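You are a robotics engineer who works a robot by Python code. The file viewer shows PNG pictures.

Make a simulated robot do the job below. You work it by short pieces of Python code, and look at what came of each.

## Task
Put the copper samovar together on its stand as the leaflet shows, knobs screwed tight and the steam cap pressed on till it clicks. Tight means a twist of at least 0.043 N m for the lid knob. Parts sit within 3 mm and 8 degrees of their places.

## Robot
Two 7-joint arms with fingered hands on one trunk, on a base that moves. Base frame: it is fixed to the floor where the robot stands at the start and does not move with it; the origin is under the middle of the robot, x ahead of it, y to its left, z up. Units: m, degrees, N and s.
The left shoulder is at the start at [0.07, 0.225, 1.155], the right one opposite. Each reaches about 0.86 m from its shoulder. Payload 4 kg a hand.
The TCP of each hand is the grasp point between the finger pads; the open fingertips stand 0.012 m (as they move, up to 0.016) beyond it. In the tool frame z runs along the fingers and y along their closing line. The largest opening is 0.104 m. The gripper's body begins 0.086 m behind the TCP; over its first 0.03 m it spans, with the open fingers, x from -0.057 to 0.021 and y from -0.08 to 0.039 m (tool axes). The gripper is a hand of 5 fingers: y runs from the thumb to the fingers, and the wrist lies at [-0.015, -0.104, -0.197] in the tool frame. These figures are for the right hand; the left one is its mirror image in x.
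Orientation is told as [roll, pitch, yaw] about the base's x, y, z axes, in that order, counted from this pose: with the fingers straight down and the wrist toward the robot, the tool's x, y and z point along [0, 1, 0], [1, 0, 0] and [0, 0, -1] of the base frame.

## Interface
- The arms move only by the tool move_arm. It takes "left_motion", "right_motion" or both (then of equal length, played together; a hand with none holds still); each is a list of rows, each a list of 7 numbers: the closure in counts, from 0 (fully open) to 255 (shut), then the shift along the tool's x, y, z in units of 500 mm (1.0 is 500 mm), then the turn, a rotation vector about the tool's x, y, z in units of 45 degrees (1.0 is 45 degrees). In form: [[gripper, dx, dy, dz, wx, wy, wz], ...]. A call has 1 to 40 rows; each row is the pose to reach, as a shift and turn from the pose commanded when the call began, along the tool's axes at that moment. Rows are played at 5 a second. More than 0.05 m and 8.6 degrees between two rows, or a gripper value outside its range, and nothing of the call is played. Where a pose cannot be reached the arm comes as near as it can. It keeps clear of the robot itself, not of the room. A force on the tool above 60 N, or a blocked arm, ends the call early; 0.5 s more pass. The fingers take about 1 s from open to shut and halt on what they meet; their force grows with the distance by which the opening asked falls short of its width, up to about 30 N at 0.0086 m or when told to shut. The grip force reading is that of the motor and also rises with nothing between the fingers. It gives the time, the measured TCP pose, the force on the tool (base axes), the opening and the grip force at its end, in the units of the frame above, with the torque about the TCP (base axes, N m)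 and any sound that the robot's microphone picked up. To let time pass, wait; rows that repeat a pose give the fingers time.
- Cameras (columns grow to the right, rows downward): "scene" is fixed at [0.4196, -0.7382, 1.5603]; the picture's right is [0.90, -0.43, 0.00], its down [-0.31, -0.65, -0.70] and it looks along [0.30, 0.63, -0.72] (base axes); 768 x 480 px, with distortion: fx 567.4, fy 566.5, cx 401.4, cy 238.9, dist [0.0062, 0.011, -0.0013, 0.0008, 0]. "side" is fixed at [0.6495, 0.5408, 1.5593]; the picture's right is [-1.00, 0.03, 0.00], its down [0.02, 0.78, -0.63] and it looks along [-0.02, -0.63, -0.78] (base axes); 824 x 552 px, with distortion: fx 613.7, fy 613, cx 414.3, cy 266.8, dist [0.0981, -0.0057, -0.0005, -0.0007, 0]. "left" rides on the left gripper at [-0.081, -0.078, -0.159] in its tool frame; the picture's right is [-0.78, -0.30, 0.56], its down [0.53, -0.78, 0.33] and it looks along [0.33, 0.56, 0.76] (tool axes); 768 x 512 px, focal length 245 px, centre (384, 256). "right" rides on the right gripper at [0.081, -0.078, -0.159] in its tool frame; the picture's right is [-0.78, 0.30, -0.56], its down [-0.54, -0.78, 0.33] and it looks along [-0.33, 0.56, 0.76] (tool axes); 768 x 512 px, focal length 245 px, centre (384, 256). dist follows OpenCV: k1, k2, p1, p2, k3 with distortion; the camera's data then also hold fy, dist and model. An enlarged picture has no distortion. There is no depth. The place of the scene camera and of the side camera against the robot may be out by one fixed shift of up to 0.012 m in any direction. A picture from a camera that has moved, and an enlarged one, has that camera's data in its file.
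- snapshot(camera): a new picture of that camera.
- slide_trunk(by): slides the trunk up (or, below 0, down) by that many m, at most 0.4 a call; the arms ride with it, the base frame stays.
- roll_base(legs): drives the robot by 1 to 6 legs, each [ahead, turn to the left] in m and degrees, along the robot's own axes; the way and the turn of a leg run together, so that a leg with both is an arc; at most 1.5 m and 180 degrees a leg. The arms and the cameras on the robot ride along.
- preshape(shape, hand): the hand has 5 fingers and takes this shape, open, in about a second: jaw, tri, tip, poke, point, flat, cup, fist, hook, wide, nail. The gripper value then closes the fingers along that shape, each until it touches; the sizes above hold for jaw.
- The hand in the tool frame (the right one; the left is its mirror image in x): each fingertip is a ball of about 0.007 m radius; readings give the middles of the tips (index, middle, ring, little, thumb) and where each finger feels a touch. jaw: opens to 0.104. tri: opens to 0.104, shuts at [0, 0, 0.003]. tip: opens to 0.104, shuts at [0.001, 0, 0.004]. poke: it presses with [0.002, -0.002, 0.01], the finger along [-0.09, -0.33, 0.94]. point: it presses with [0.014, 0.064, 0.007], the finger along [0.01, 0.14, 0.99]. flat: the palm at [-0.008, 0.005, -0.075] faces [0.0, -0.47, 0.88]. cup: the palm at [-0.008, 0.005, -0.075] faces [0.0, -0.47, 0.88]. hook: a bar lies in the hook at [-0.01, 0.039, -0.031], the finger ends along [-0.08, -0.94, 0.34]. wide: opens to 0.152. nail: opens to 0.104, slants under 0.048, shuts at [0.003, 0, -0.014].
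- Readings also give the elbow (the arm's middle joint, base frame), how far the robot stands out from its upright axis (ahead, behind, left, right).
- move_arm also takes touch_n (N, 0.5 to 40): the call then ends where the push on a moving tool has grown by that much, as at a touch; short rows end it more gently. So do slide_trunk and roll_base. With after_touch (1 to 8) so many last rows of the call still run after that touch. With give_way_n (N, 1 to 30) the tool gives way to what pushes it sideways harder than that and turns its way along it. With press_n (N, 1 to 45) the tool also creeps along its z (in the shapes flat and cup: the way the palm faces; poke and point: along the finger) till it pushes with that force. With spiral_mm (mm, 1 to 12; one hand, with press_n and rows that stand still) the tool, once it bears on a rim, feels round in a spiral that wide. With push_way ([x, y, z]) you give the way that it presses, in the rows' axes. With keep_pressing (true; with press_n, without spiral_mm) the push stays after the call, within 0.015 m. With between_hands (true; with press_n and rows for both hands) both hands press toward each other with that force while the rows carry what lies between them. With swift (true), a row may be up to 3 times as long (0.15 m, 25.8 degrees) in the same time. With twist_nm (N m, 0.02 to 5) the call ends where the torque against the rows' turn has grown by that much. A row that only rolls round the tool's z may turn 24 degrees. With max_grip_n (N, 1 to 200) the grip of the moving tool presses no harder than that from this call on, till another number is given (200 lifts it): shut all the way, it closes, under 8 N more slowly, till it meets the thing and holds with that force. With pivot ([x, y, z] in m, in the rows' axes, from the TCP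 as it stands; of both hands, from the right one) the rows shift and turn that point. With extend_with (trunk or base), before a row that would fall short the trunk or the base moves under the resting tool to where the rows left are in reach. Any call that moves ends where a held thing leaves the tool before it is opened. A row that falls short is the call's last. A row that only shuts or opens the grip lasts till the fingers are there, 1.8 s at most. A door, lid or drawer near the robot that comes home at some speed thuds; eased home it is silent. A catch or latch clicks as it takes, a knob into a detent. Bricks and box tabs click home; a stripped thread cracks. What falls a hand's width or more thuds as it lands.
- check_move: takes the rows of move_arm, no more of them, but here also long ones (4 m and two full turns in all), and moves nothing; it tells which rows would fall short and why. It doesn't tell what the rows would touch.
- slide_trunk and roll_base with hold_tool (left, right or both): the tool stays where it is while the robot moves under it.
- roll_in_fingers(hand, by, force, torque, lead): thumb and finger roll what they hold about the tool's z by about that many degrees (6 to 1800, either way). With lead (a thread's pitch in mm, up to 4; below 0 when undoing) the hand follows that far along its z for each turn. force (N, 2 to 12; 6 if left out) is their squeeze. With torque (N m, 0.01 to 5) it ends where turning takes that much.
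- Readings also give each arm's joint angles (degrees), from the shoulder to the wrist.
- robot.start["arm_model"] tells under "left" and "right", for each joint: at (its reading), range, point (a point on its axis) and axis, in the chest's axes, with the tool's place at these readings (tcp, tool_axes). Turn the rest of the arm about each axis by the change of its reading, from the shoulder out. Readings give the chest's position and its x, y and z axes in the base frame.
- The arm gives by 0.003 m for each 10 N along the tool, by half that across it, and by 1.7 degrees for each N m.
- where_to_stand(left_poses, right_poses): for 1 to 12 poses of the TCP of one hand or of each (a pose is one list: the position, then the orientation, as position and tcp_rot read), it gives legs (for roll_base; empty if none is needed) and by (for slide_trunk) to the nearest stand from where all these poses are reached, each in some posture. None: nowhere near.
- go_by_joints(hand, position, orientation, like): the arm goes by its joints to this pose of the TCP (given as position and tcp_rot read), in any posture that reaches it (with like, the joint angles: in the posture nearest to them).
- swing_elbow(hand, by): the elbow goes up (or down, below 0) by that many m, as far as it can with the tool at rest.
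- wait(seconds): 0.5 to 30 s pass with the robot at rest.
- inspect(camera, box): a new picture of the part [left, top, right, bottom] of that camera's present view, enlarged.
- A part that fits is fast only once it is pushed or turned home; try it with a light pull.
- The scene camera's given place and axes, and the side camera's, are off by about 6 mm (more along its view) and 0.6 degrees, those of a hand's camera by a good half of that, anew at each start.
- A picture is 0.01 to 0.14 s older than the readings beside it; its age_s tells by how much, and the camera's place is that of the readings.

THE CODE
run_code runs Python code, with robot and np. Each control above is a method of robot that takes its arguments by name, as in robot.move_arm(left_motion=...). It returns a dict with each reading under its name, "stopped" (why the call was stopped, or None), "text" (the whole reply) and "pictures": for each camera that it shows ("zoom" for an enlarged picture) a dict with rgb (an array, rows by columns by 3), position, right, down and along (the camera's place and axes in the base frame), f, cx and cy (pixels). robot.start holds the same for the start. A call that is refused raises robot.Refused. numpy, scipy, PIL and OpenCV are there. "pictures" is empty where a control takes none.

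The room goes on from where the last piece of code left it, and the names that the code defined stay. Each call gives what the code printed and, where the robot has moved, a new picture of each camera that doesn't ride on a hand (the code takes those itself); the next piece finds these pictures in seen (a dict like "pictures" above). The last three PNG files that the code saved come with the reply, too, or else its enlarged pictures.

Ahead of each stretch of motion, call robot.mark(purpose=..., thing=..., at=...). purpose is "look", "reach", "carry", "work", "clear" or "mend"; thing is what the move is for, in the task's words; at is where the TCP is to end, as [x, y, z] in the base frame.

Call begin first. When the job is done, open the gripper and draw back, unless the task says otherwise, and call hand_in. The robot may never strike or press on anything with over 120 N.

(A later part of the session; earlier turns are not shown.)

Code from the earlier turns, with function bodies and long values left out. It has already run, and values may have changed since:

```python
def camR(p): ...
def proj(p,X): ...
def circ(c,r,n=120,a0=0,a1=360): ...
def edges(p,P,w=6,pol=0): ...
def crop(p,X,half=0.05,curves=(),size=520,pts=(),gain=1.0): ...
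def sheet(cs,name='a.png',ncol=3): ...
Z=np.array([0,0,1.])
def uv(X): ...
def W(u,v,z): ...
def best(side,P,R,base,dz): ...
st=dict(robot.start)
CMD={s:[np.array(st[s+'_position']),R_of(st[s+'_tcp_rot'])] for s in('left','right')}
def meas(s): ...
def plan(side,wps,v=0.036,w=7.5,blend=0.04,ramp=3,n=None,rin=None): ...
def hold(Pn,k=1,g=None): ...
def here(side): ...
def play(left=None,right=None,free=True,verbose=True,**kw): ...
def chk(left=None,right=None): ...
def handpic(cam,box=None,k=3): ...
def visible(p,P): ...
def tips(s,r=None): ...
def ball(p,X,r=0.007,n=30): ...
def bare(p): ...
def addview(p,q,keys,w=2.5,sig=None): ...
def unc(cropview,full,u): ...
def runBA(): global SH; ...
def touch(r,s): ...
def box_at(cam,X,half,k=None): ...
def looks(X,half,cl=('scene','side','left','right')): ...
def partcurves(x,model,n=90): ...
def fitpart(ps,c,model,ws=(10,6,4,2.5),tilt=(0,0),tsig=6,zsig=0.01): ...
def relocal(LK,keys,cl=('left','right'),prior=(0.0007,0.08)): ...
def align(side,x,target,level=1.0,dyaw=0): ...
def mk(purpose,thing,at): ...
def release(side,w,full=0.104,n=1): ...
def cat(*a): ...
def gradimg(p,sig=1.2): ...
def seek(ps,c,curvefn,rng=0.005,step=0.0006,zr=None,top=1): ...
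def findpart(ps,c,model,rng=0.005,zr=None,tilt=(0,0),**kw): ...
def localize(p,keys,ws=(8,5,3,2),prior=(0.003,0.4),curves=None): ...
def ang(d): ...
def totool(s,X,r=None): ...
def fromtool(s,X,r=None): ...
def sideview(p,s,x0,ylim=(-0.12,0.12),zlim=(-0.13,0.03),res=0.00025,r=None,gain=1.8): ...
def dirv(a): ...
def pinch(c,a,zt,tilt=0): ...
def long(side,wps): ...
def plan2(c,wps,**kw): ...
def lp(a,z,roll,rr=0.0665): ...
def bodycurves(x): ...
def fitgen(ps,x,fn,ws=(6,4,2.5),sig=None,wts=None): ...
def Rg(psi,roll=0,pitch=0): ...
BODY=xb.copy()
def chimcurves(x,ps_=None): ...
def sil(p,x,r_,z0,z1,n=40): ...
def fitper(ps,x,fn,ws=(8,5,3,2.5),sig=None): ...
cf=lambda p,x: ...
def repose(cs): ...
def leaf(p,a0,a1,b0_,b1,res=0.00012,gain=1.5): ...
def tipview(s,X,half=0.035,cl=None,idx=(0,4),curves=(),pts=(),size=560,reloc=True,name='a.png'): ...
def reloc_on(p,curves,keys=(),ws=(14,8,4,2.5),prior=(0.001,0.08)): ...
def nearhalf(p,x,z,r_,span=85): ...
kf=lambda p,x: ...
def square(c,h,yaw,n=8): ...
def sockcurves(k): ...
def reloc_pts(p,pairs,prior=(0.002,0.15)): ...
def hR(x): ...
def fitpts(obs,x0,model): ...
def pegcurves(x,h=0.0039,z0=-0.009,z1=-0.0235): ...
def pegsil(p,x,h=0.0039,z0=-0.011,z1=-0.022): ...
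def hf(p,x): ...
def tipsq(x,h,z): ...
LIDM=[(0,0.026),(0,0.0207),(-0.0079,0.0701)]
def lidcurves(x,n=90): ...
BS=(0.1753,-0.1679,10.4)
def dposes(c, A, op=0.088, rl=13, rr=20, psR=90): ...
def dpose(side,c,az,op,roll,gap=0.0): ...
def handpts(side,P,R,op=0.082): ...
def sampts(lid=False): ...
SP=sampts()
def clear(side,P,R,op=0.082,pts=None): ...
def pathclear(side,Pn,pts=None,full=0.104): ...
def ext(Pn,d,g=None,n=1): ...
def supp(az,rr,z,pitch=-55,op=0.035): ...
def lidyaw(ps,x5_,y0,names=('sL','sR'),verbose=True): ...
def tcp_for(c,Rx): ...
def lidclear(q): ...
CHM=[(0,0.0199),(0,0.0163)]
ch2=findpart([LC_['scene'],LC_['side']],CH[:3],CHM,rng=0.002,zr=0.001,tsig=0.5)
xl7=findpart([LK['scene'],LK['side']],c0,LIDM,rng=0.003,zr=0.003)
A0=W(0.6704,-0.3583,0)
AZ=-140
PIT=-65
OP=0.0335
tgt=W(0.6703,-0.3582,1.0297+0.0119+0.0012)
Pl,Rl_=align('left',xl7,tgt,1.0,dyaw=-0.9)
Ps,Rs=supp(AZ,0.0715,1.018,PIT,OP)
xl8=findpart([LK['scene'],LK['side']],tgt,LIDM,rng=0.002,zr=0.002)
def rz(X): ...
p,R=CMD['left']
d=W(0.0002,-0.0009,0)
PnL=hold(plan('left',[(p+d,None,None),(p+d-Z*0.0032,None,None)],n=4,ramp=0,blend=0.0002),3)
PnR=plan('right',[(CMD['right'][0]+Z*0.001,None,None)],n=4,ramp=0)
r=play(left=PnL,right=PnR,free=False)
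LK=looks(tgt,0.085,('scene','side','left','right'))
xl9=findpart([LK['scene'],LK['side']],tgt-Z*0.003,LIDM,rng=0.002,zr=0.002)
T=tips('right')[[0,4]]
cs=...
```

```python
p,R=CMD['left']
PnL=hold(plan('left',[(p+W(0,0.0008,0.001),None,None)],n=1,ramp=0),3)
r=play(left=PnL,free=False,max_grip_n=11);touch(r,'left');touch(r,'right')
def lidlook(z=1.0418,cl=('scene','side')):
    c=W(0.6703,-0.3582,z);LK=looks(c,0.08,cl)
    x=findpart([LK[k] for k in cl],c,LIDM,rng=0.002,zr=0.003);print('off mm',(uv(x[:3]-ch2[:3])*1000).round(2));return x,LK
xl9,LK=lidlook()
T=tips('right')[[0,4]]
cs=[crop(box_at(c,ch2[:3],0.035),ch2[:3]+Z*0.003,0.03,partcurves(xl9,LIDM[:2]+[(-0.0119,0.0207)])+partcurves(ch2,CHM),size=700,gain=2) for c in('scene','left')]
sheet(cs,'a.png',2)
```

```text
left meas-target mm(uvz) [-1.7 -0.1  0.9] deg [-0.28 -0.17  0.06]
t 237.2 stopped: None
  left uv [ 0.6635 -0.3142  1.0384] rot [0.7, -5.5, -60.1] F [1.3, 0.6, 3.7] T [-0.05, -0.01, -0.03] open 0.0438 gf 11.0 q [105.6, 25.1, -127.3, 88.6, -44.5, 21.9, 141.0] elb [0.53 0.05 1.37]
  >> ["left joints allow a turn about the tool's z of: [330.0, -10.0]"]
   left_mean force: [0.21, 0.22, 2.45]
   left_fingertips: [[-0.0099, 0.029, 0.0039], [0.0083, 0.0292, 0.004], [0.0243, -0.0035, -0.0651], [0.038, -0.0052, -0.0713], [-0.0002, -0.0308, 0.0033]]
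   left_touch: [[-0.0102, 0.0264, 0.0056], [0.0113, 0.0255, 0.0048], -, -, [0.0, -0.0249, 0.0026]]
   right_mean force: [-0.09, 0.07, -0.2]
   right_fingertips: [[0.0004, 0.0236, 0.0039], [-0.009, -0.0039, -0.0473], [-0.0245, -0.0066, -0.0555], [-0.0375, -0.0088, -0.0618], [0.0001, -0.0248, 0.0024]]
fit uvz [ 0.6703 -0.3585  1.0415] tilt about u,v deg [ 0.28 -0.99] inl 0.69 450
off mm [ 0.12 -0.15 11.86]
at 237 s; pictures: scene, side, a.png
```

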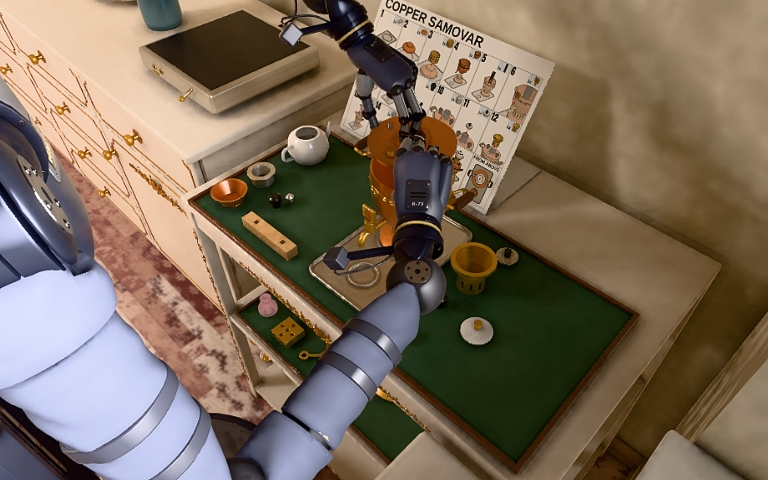

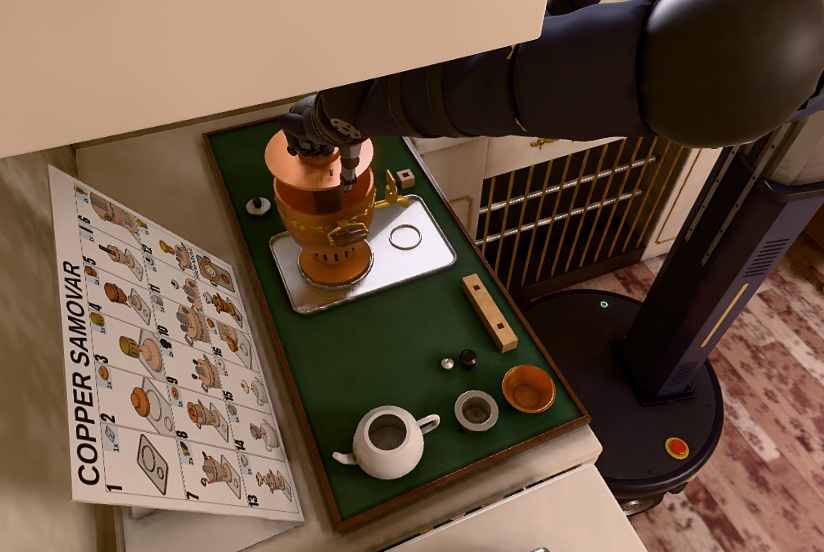

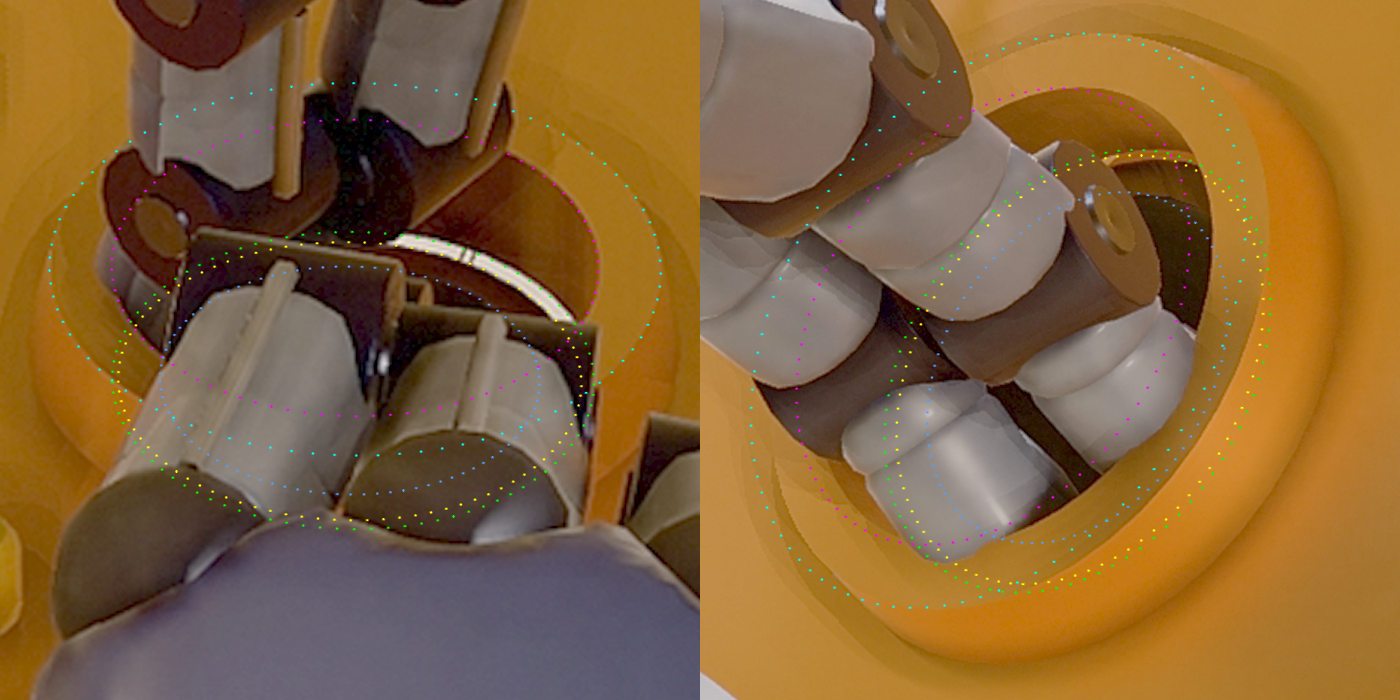

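```python
PnL=hold(here('left'),3)
r=play(left=PnL,free=False,max_grip_n=3.5);touch(r,'left');touch(r,'right')
xl9,LK=lidlook(1.040)
T=tips('right')[[0,4]]
cs=[crop(box_at(c,ch2[:3],0.035),ch2[:3]+Z*0.003,0.03,partcurves(xl9,LIDM[:2]+[(-0.0119,0.0207)])+partcurves(ch2,CHM),size=600,gain=2) for c in('scene','left')]+[crop(box_at('right',ch2[:3],0.09),ch2[:3],0.085,size=600,gain=2)]
sheet(cs,'a.png',3)
```

```text
left meas-target mm(uvz) [-1.9  0.2  1. ] deg [-0.29 -0.08  0.15]
t 238.1 stopped: None
  left uv [ 0.6633 -0.314   1.0385] rot [0.6, -5.5, -60.0] F [-0.5, 0.3, 3.3] T [0.0, -0.03, -0.02] open 0.0453 gf 3.7 q [105.6, 25.2, -127.3, 88.6, -44.5, 22.0, 141.0] elb [0.53 0.05 1.37]
  >> ["left joints allow a turn about the tool's z of: [330.0, -10.0]"]
   left_mean force: [-0.33, 0.21, 2.82]
   left_fingertips: [[-0.0079, 0.0297, 0.0034], [0.0084, 0.0303, 0.0041], [0.025, -0.0055, -0.0639], [0.036, -0.0061, -0.0703], [-0.0002, -0.0308, 0.0033]]
   left_touch: [[-0.0121, 0.0283, 0.008], [0.0103, 0.0261, 0.005], -, -, [0.0008, -0.0254, 0.0036]]
   right_mean force: [0.46, 0.14, -0.18]
   right_fingertips: [[0.0004, 0.0236, 0.0039], [-0.009, -0.0039, -0.0473], [-0.0245, -0.0066, -0.0555], [-0.0375, -0.0088, -0.0618], [0.0001, -0.0248, 0.0024]]
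fit uvz [ 0.6703 -0.358   1.0413] tilt about u,v deg [ 0.65 -1.21] inl 0.68 456
off mm [ 0.12  0.36 11.58]
at 238 s; pictures: scene, side, a.png
```

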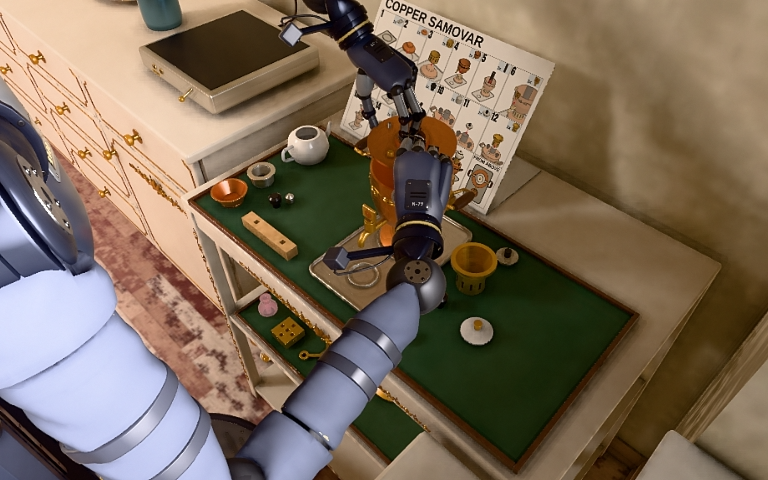

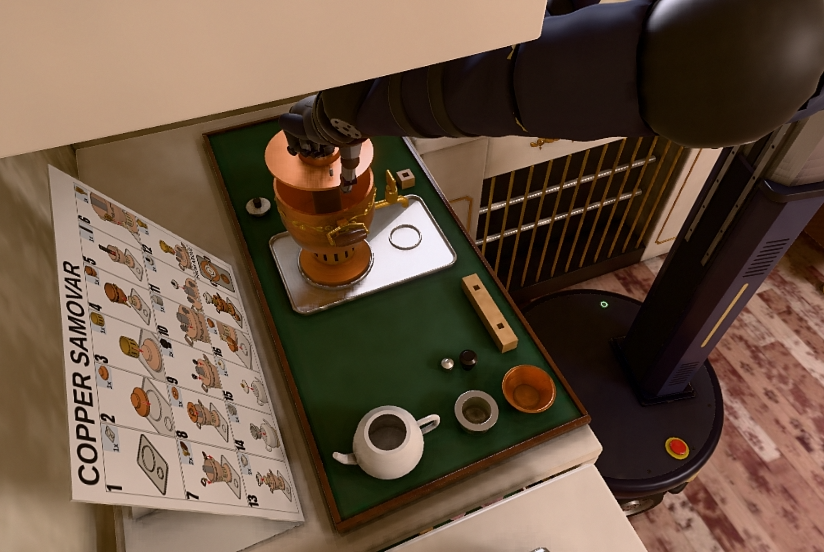

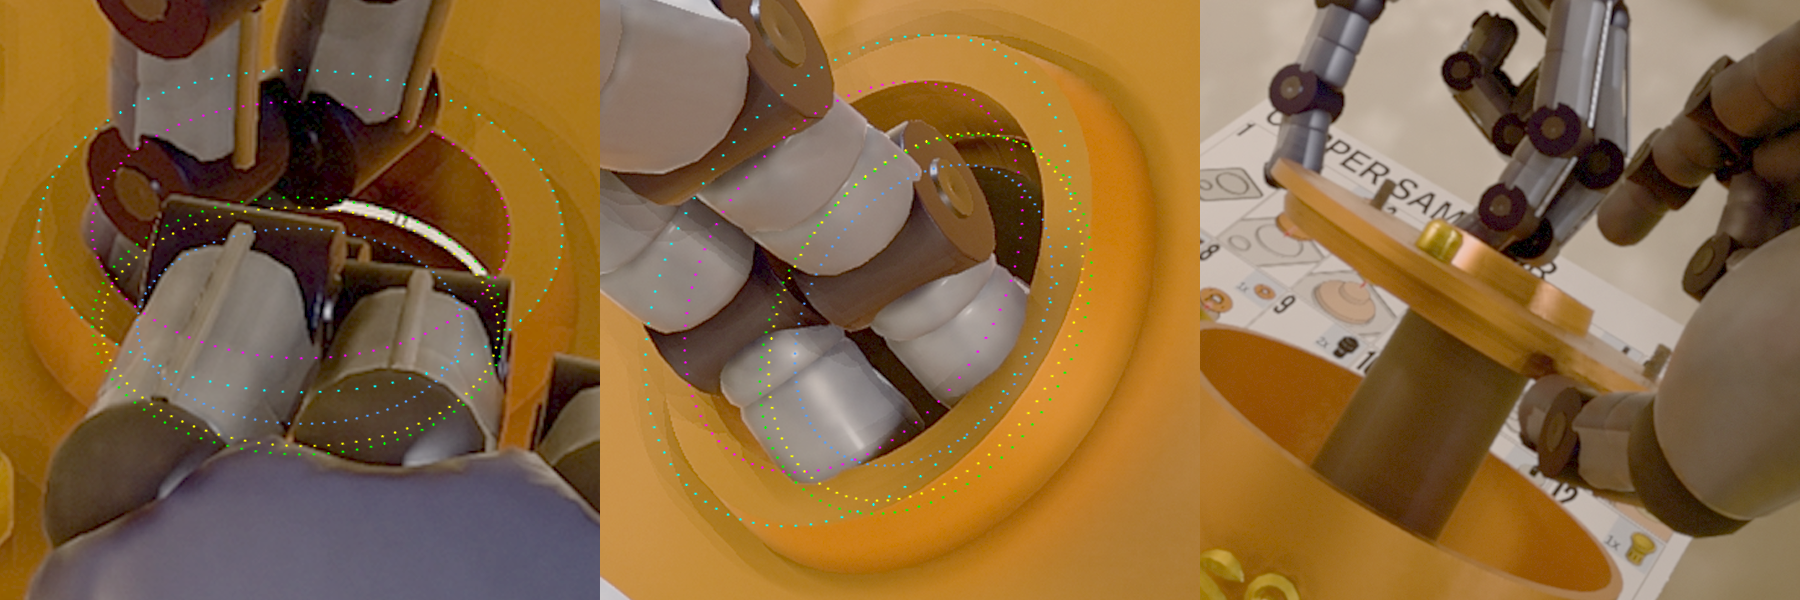

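```python
def silfit(p,c,r_,z0,z1,w=6):
    x=np.r_[c,0,0];o=[]
    for P in sil(p,x,r_,z0,z1):
        e,n,ok=edges(p,P,w);d=(P.mean(0)-p['position'])@camR(p)[2]
        o.append(((e-proj(p,P))[ok]*d/p['f']*1000))
    return [np.median(a,0).round(2) for a in o]
ps=box_at('side',ch2[:3]-Z*0.04,0.05);pr_=box_at('right',ch2[:3]-Z*0.03,0.085)
print('side',silfit(ps,ch2[:3],0.0199,-0.07,-0.055),silfit(ps,ch2[:3],0.0199,-0.09,-0.075))
bc_=[circ(BODY[:3],0.0679),circ(BODY[:3],0.0642)]
sheet([crop(ps,ch2[:3]-Z*0.06,0.05,sil(ps,np.r_[ch2[:3],0,0],0.0199,-0.1,0)+bc_,size=760,gain=2),crop(pr_,ch2[:3]-Z*0.03,0.075,sil(pr_,np.r_[ch2[:3],0,0],0.0199,-0.06,0)+bc_+partcurves(xl9,[(-0.0079,0.0701)]),size=760,gain=2)],'a.png',2)
```

```text
side [array([ 0.37, -0.05]), array([ 0.37, -0.07])] [array([-0.41,  0.05]), array([-0.16,  0.03])]
at 238 s; pictures: a.png
```

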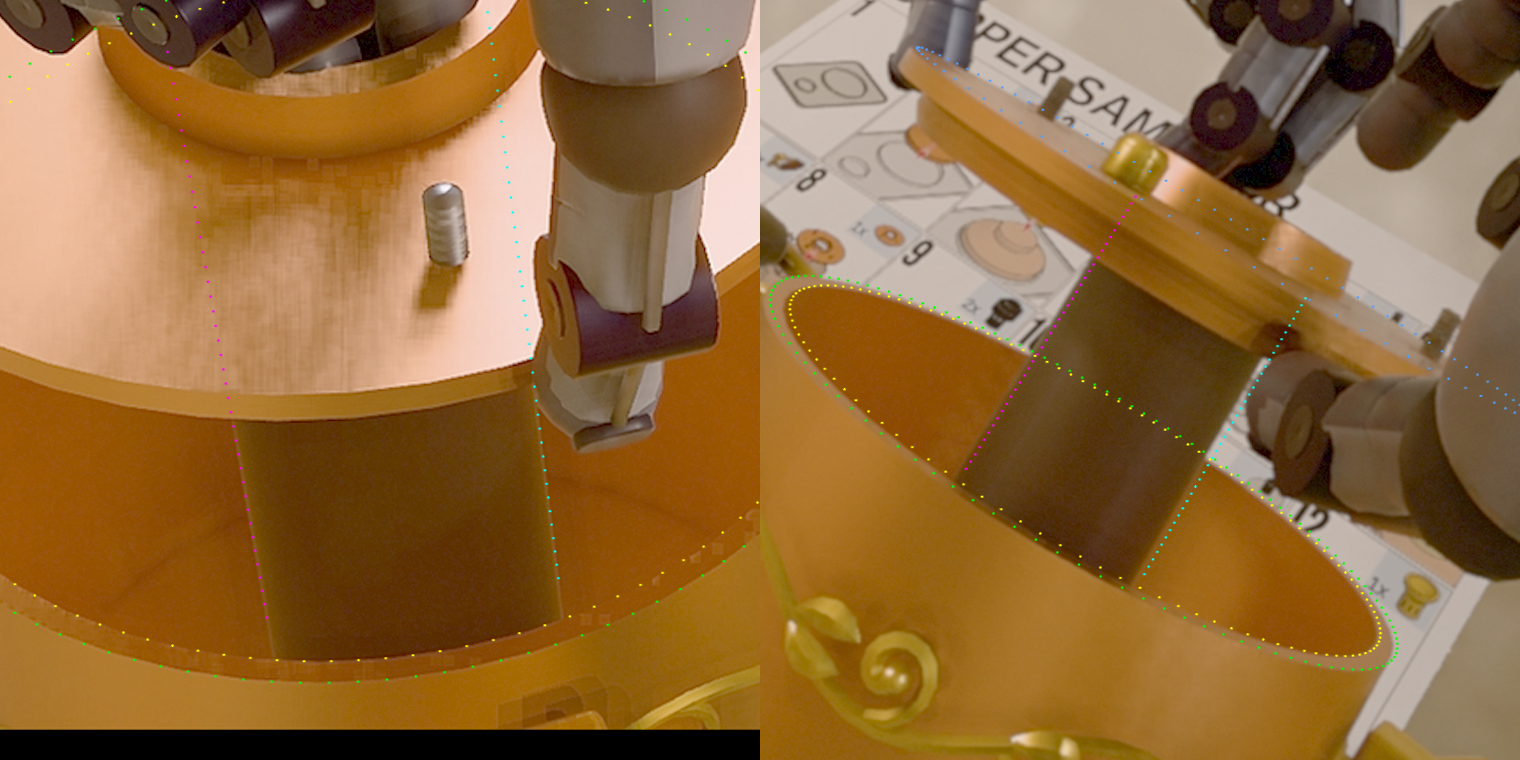

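```python
p,R=CMD['left']
PnL=hold(plan('left',[(p+W(-0.0007,-0.0003,0.0007),None,None)],n=1,ramp=0),3)
r=play(left=PnL,free=False,max_grip_n=1.8);touch(r,'left');touch(r,'right')
xl9,LK=lidlook(1.040)
cs=[crop(box_at(c,ch2[:3],0.035),ch2[:3]+Z*0.003,0.03,partcurves(xl9,LIDM[:2]+[(-0.0119,0.0207)])+partcurves(ch2,CHM),size=600,gain=2) for c in('scene','left')]+[crop(box_at('right',ch2[:3],0.09),ch2[:3],0.085,size=600,gain=2)]
sheet(cs,'a.png',3)
```

```text
left meas-target mm(uvz) [-0.9  0.5  0.5] deg [-0.1  -0.05  0.05]
t 239.1 stopped: None
  left uv [ 0.6637 -0.3139  1.0387] rot [0.6, -5.3, -60.1] F [0.3, 0.4, 1.1] T [0.0, 0.0, -0.01] open 0.0463 gf 2.2 q [105.8, 25.1, -127.4, 88.7, -44.5, 21.9, 141.1] elb [0.53 0.05 1.37]
  >> ["left joints allow a turn about the tool's z of: [330.0, -10.0]"]
   left_mean force: [0.6, 0.48, 1.34]
   left_fingertips: [[-0.0088, 0.0297, 0.0045], [0.0078, 0.0295, 0.0038], [0.0249, -0.0057, -0.06], [0.0362, -0.0071, -0.0657], [-0.0006, -0.0313, 0.0034]]
   left_touch: [[-0.011, 0.026, 0.0044], [0.0115, 0.0267, 0.0081], -, -, [0.0011, -0.0253, 0.0034]]
   right_mean force: [0.19, -0.23, 0.32]
   right_fingertips: [[0.0004, 0.0236, 0.0039], [-0.009, -0.0039, -0.0473], [-0.0245, -0.0066, -0.0555], [-0.0375, -0.0088, -0.0618], [0.0001, -0.0248, 0.0024]]
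fit uvz [ 0.6706 -0.3577  1.0403] tilt about u,v deg [ 1.75 -1.65] inl 0.67 454
off mm [ 0.4   0.62 10.58]
at 239 s; pictures: scene, side, a.png
```

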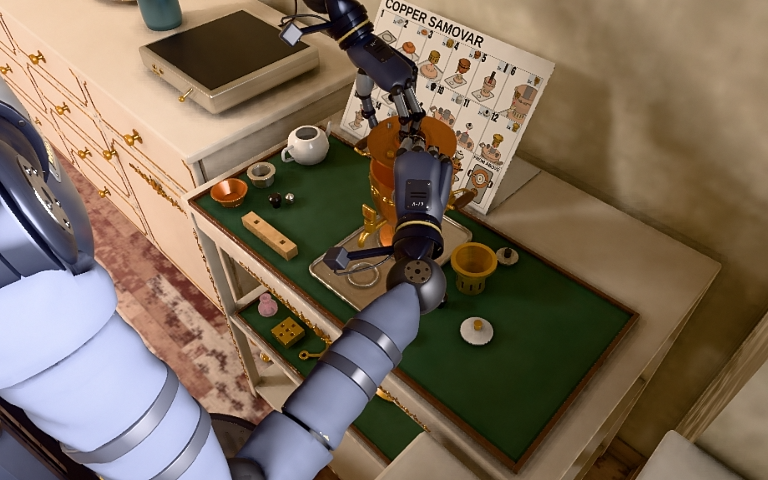

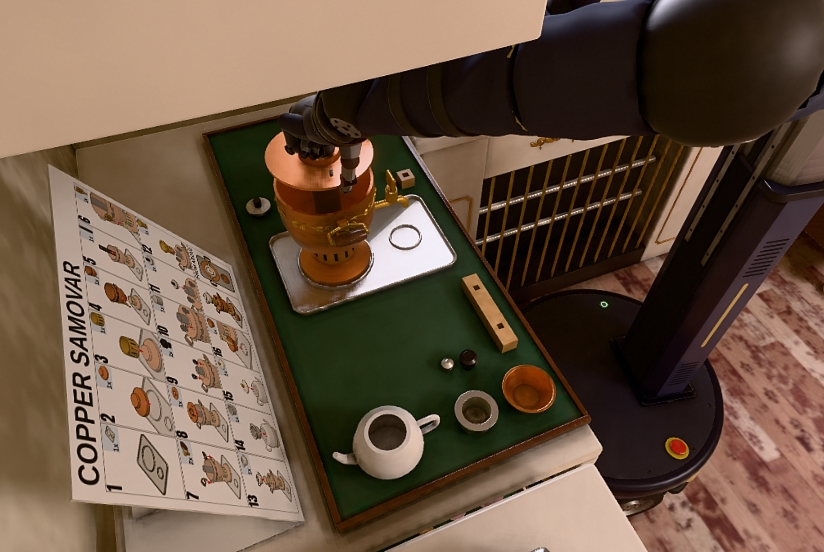

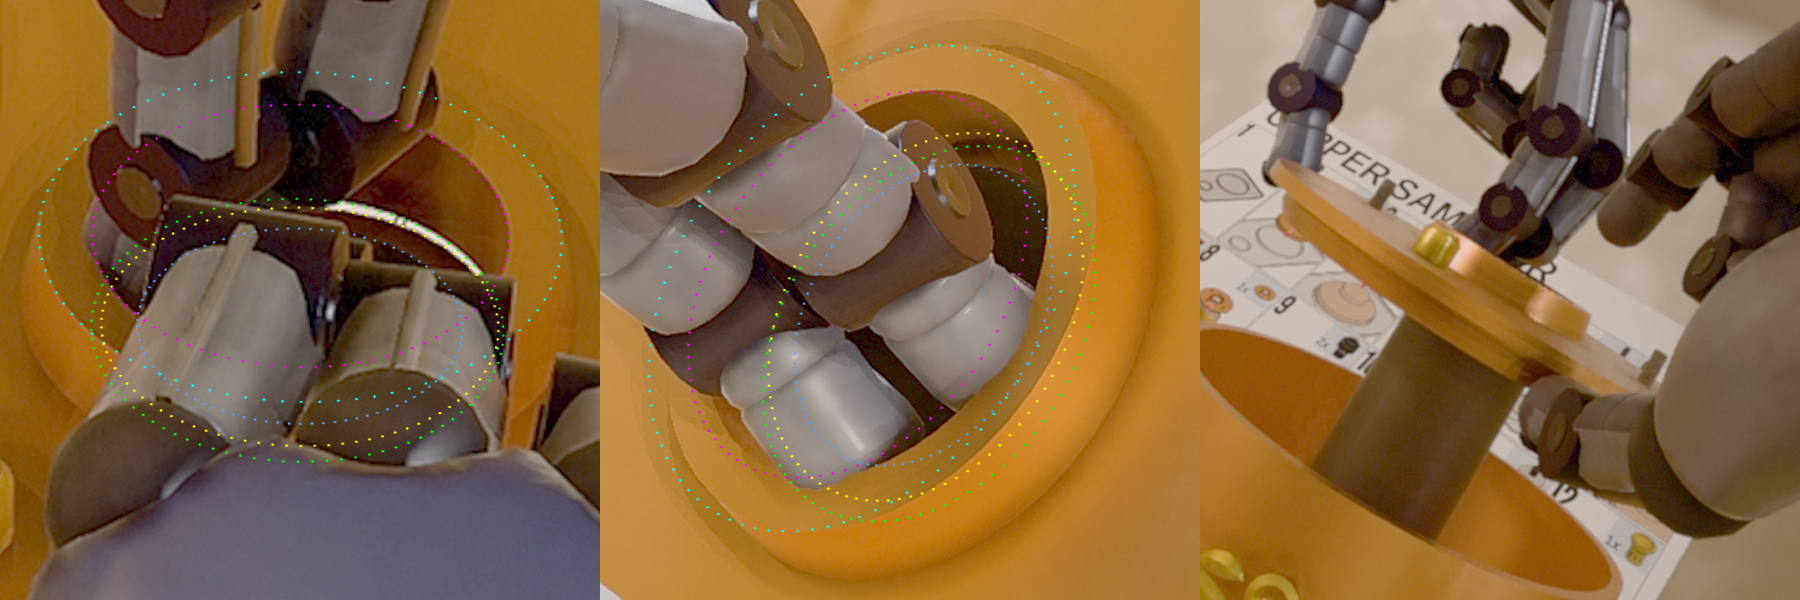

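```python
PnL=hold(release('left',0.053),3)
r=play(left=PnL,free=False);touch(r,'left');touch(r,'right')
c=W(0.6703,-0.3582,1.031);LK=looks(c,0.085,('scene','side','left','right'))
th=np.radians(6);x0=dirv(AZ+90)*(-th)
try:
    xl10=findpart([LK['scene'],LK['side']],c,LIDM,rng=0.003,zr=0.006,tilt=tuple(x0[:2]),tsig=20,ws=(10,6,3))
except Exception as e: print(e)
sheet([crop(p,c,0.09,partcurves(xl10,LIDM),size=760,gain=1.7) for p in LK.values()],'a.png',2)
```

```text
left meas-target mm(uvz) [ 0.9 -0.6 -0.2] deg [-0.1  -0.05 -0.15]
t 240.8 stopped: None
  left uv [ 0.6655 -0.3151  1.038 ] rot [0.6, -5.3, -60.3] F [-0.2, 0.1, 0.7] T [0.0, -0.01, -0.03] open 0.0534 gf 0.1 q [105.6, 25.1, -127.4, 88.6, -44.5, 21.9, 141.0] elb [0.53 0.05 1.37]
  >> ["left joints allow a turn about the tool's z of: [330.0, -10.0]"]
   left_mean force: [-0.01, 0.35, 1.41]
   left_fingertips: [[-0.0075, 0.0324, 0.0036], [0.0088, 0.0351, 0.0041], [0.0248, -0.0057, -0.0588], [0.0358, -0.0081, -0.0647], [0.0009, -0.0356, 0.0027]]
   right_mean force: [-0.15, -0.14, -0.46]
   right_fingertips: [[0.0004, 0.0236, 0.0039], [-0.009, -0.0039, -0.0473], [-0.0245, -0.0066, -0.0555], [-0.0375, -0.0088, -0.0618], [0.0001, -0.0248, 0.0024]]
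fit uvz [ 0.6703 -0.3604  1.0256] tilt about u,v deg [-3.25  6.38] inl 0.42 406
at 241 s; pictures: scene, side, a.png
```

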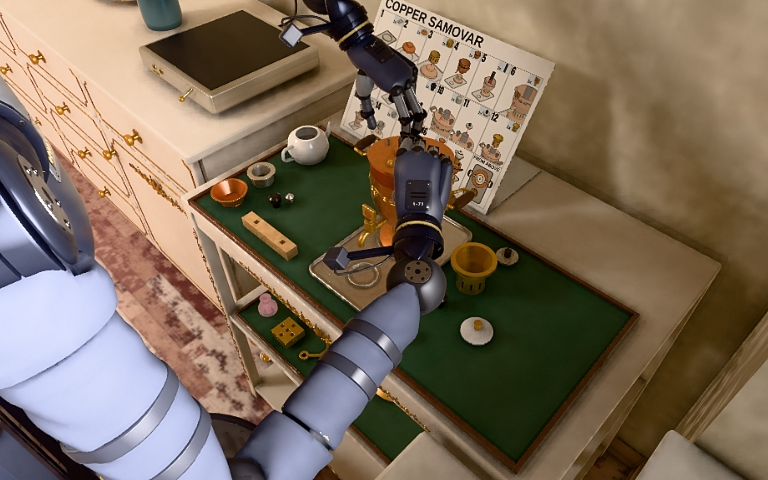

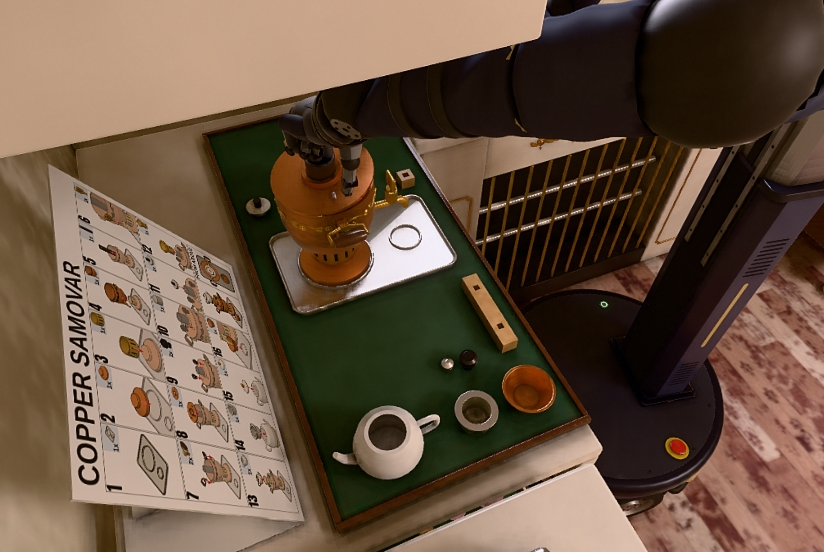

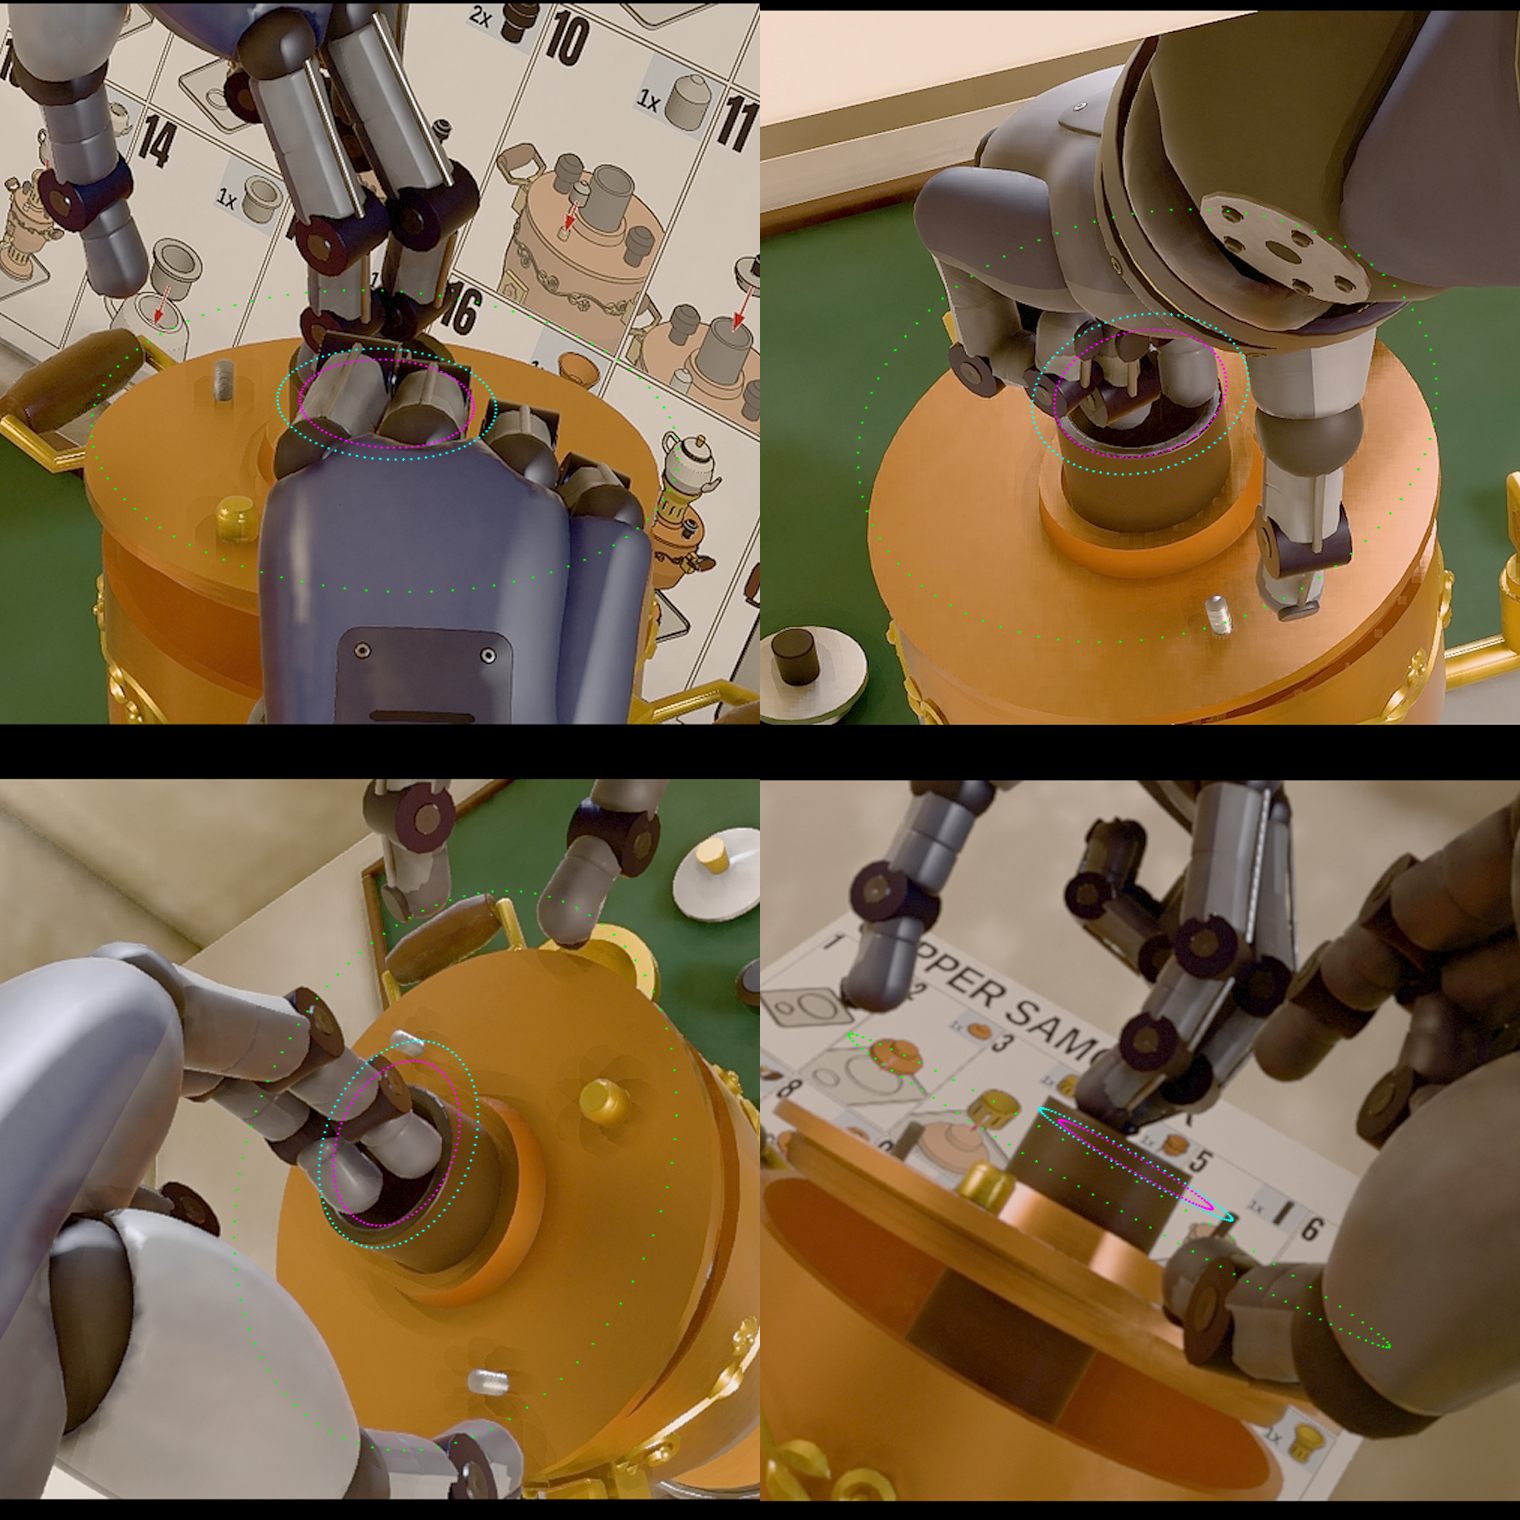

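```python
c=W(0.6703,-0.3582,1.007);LK=looks(c,0.085,('scene','side','left','right'))
th=np.radians(8);x0=dirv(AZ+90)*(-th)
bestx=None
for zz in(1.003,1.007,1.011):
    xx=findpart([LK['scene'],LK['side'],LK['left']],W(0.6703,-0.3582,zz),[(0,0.026),(-0.0079,0.0701)],rng=0.003,zr=0.002,tilt=tuple(x0[:2]),tsig=30,ws=(12,8,5,3))
    if zz==1.007: xl10=xx
sheet([crop(p,c,0.09,partcurves(xl10,LIDM)+bc_,size=760,gain=1.7) for p in LK.values()],'a.png',2)
print(st['text'])
```

```text
fit uvz [ 0.6725 -0.3565  1.0056] tilt about u,v deg [-3.93  6.3 ] inl 0.52 427
fit uvz [ 0.6725 -0.3565  1.0056] tilt about u,v deg [-3.96  6.32] inl 0.52 427
fit uvz [ 0.673  -0.354   1.0081] tilt about u,v deg [-3.69  6.7 ] inl 0.53 460
t: 240.8
left_position: [0.7348, -0.0467, 1.038]
left_tcp_rot: [0.6, -5.3, -60.3]
left_force: [-0.2, 0.1, 0.7]
left_mean force: [-0.01, 0.35, 1.41]
left_torque: [0.0, -0.01, -0.03]
left_opening: 0.0534
left_gripper_force: 0.1
left_shape: tri
left_fingertips: [[-0.0075, 0.0324, 0.0036], [0.0088, 0.0351, 0.0041], [0.0248, -0.0057, -0.0588], [0.0358, -0.0081, -0.0647], [0.0009, -0.0356, 0.0027]]
left_joint angles: [105.6, 25.1, -127.4, 88.6, -44.5, 21.9, 141.0]
left_elbow: [0.475, 0.2452, 1.3708]
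right_position: [0.7253, -0.1415, 1.0424]
right_tcp_rot: [0.2, -65.0, 61.5]
right_force: [0.2, -0.1, -0.7]
right_mean force: [-0.15, -0.14, -0.46]
right_torque: [-0.03, -0.02, 0.06]
right_opening: 0.0359
right_gripper_force: 0.0
right_shape: tip
right_fingertips: [[0.0004, 0.0236, 0.0039], [-0.009, -0.0039, -0.0473], [-0.0245, -0.0066, -0.0555], [-0.0375, -0.0088, -0.0618], [0.0001, -0.0248, 0.0024]]
right_joint angles: [6.9, 23.5, -16.9, 100.2, 122.9, -31.2, -92.1]
right_elbow: [0.3588, -0.4921, 0.9994]
left joints allow a turn about the tool's z of: [330.0, -10.0]
trunk travel left (down, up): [-0.798, 0.142]
robot x, y, heading: [0.1753, -0.1679, 10.4]
stands out: [0.635, 0.27, 0.43, 0.424]
chest position: [0.1742, -0.1674, 1.3004]
chest axes: [[0.9843, 0.1764, -0.0003], [-0.1764, 0.9843, 0.0001], [0.0003, -0.0001, 1.0]]
at 241 s; pictures: a.png
```

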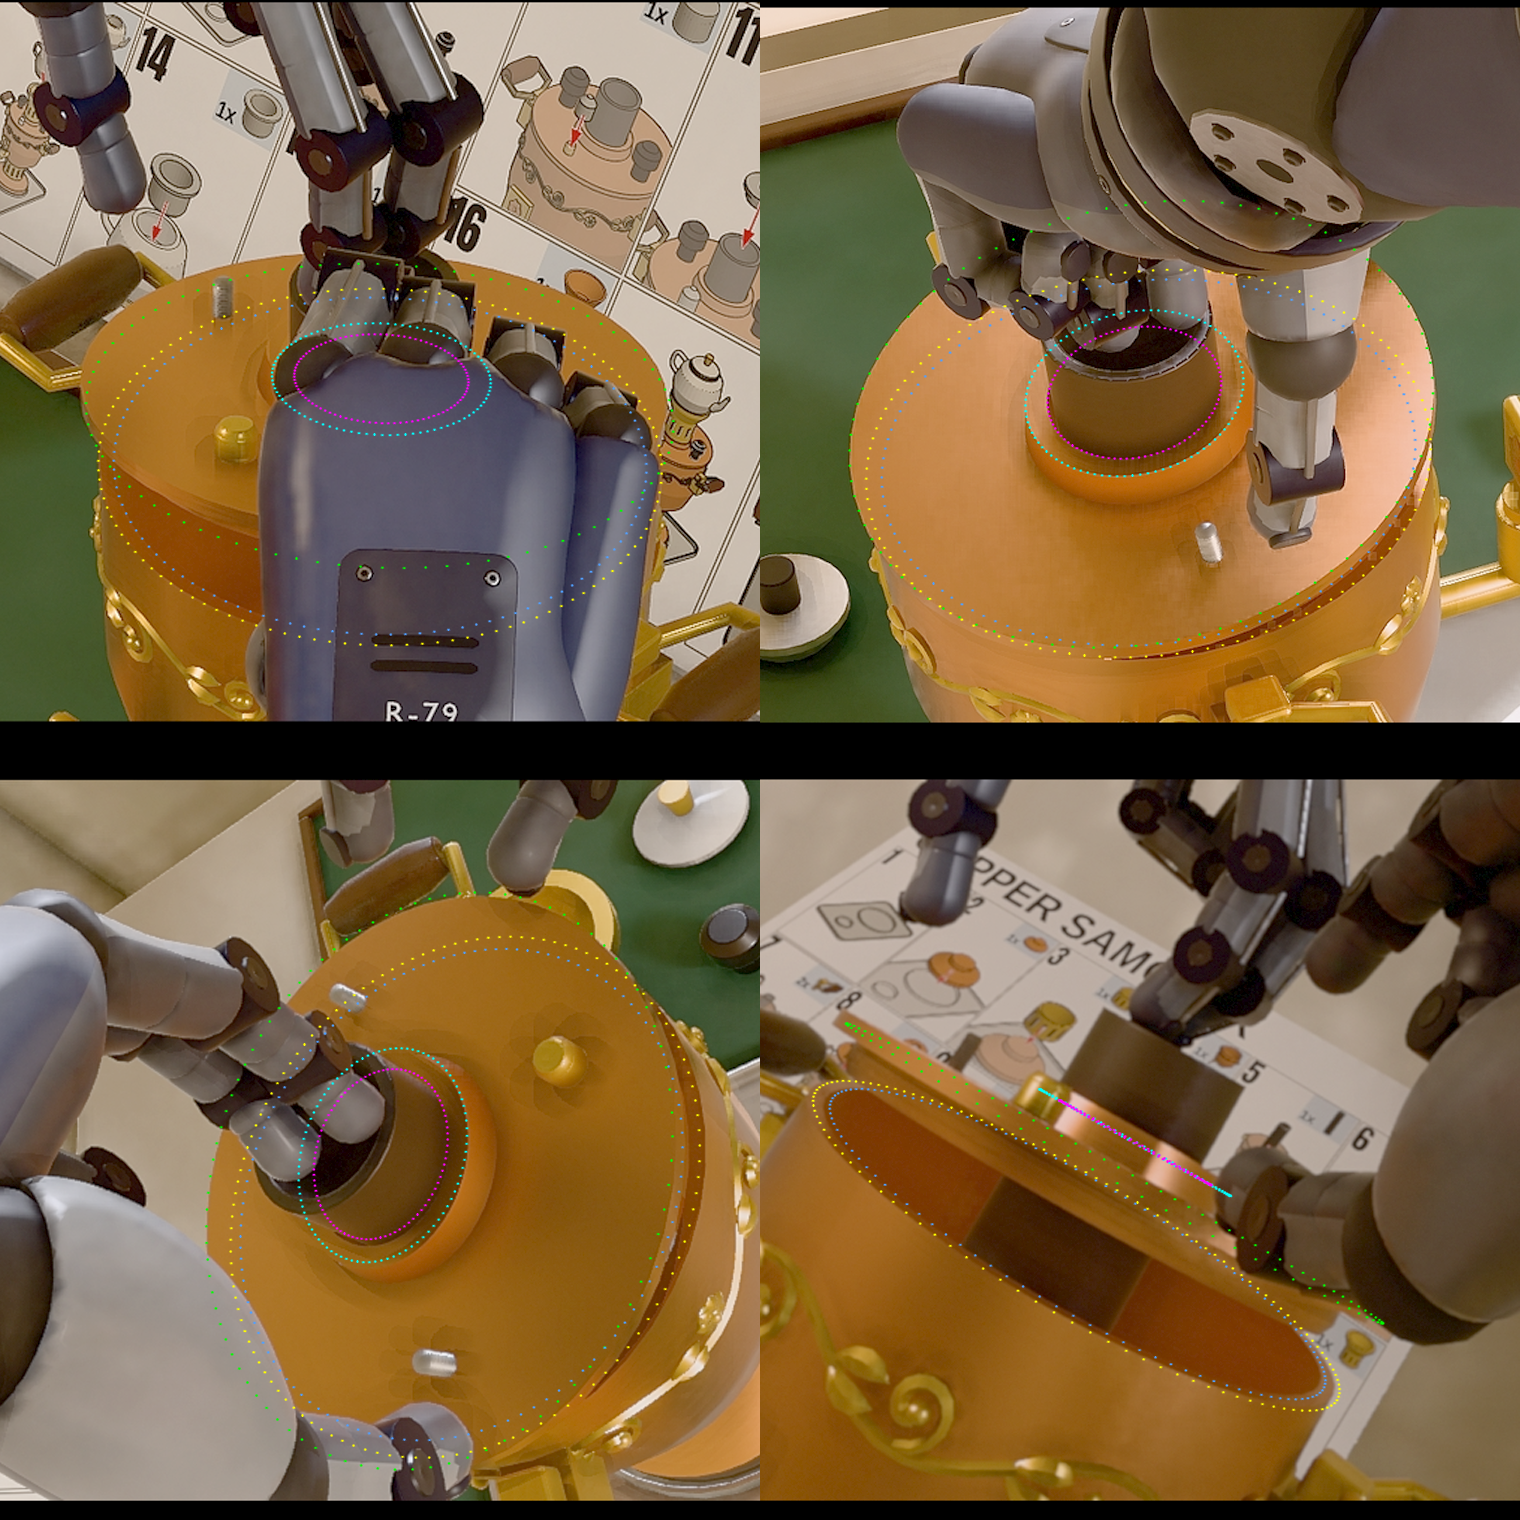

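```python
p,R=CMD['left']
Pe=p+W(-0.015,0.06,0.025)
mk('clear','lid',Pe)
Pn=plan('left',[(p+Z*0.02,None,None),(Pe,None,None)],v=0.02,blend=0.01,ramp=2)
r=play(left=Pn);touch(r,'right')
c=W(0.6703,-0.3582,1.007);LK=looks(c,0.085,('scene','side','left','right'))
LO=[(0,0.026),(-0.0079,0.0701)]
xl10=findpart([LK['side'],LK['left']],W(0.672,-0.356,1.007),LO,rng=0.003,zr=0.002,tilt=tuple(xl10[3:5]),tsig=30,ws=(12,8,5,3))
ch3=findpart([LK['side'],LK['left']],ch2[:3]+W(0.002,0.002,0),CHM,rng=0.004,zr=0.001,tsig=3)
sheet([crop(p,c,0.09,partcurves(xl10,LO)+bc_+partcurves(ch3,CHM),size=760,gain=1.7) for p in LK.values()],'a.png',2)
```

```text
left meas-target mm(uvz) [-0.2 -0.8 -0.2] deg [-0.29 -0.07 -0.05]
t 242.5 stopped: None
  left uv [ 0.6493 -0.2553  1.063 ] rot [0.6, -5.5, -60.2] F [-0.5, 0.5, -0.1] T [0.0, -0.03, 0.03] open 0.0527 gf 0.1 q [111.8, 35.4, -129.9, 98.3, -45.2, 23.5, 139.3] elb [0.51 0.11 1.39]
  >> ["left joints allow a turn about the tool's z of: [330.0, -10.0]"]
   right_fingertips: [[0.0004, 0.0236, 0.0039], [-0.009, -0.0039, -0.0473], [-0.0245, -0.0066, -0.0555], [-0.0375, -0.0088, -0.0618], [-0.0001, -0.0263, 0.0031]]
fit uvz [ 0.6697 -0.356   1.    ] tilt about u,v deg [-5.11  4.52] inl 0.46 289
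fit uvz [ 0.67   -0.3604  1.0274] tilt about u,v deg [0.15 0.17] inl 0.66 295
at 243 s; pictures: scene, side, a.png
```

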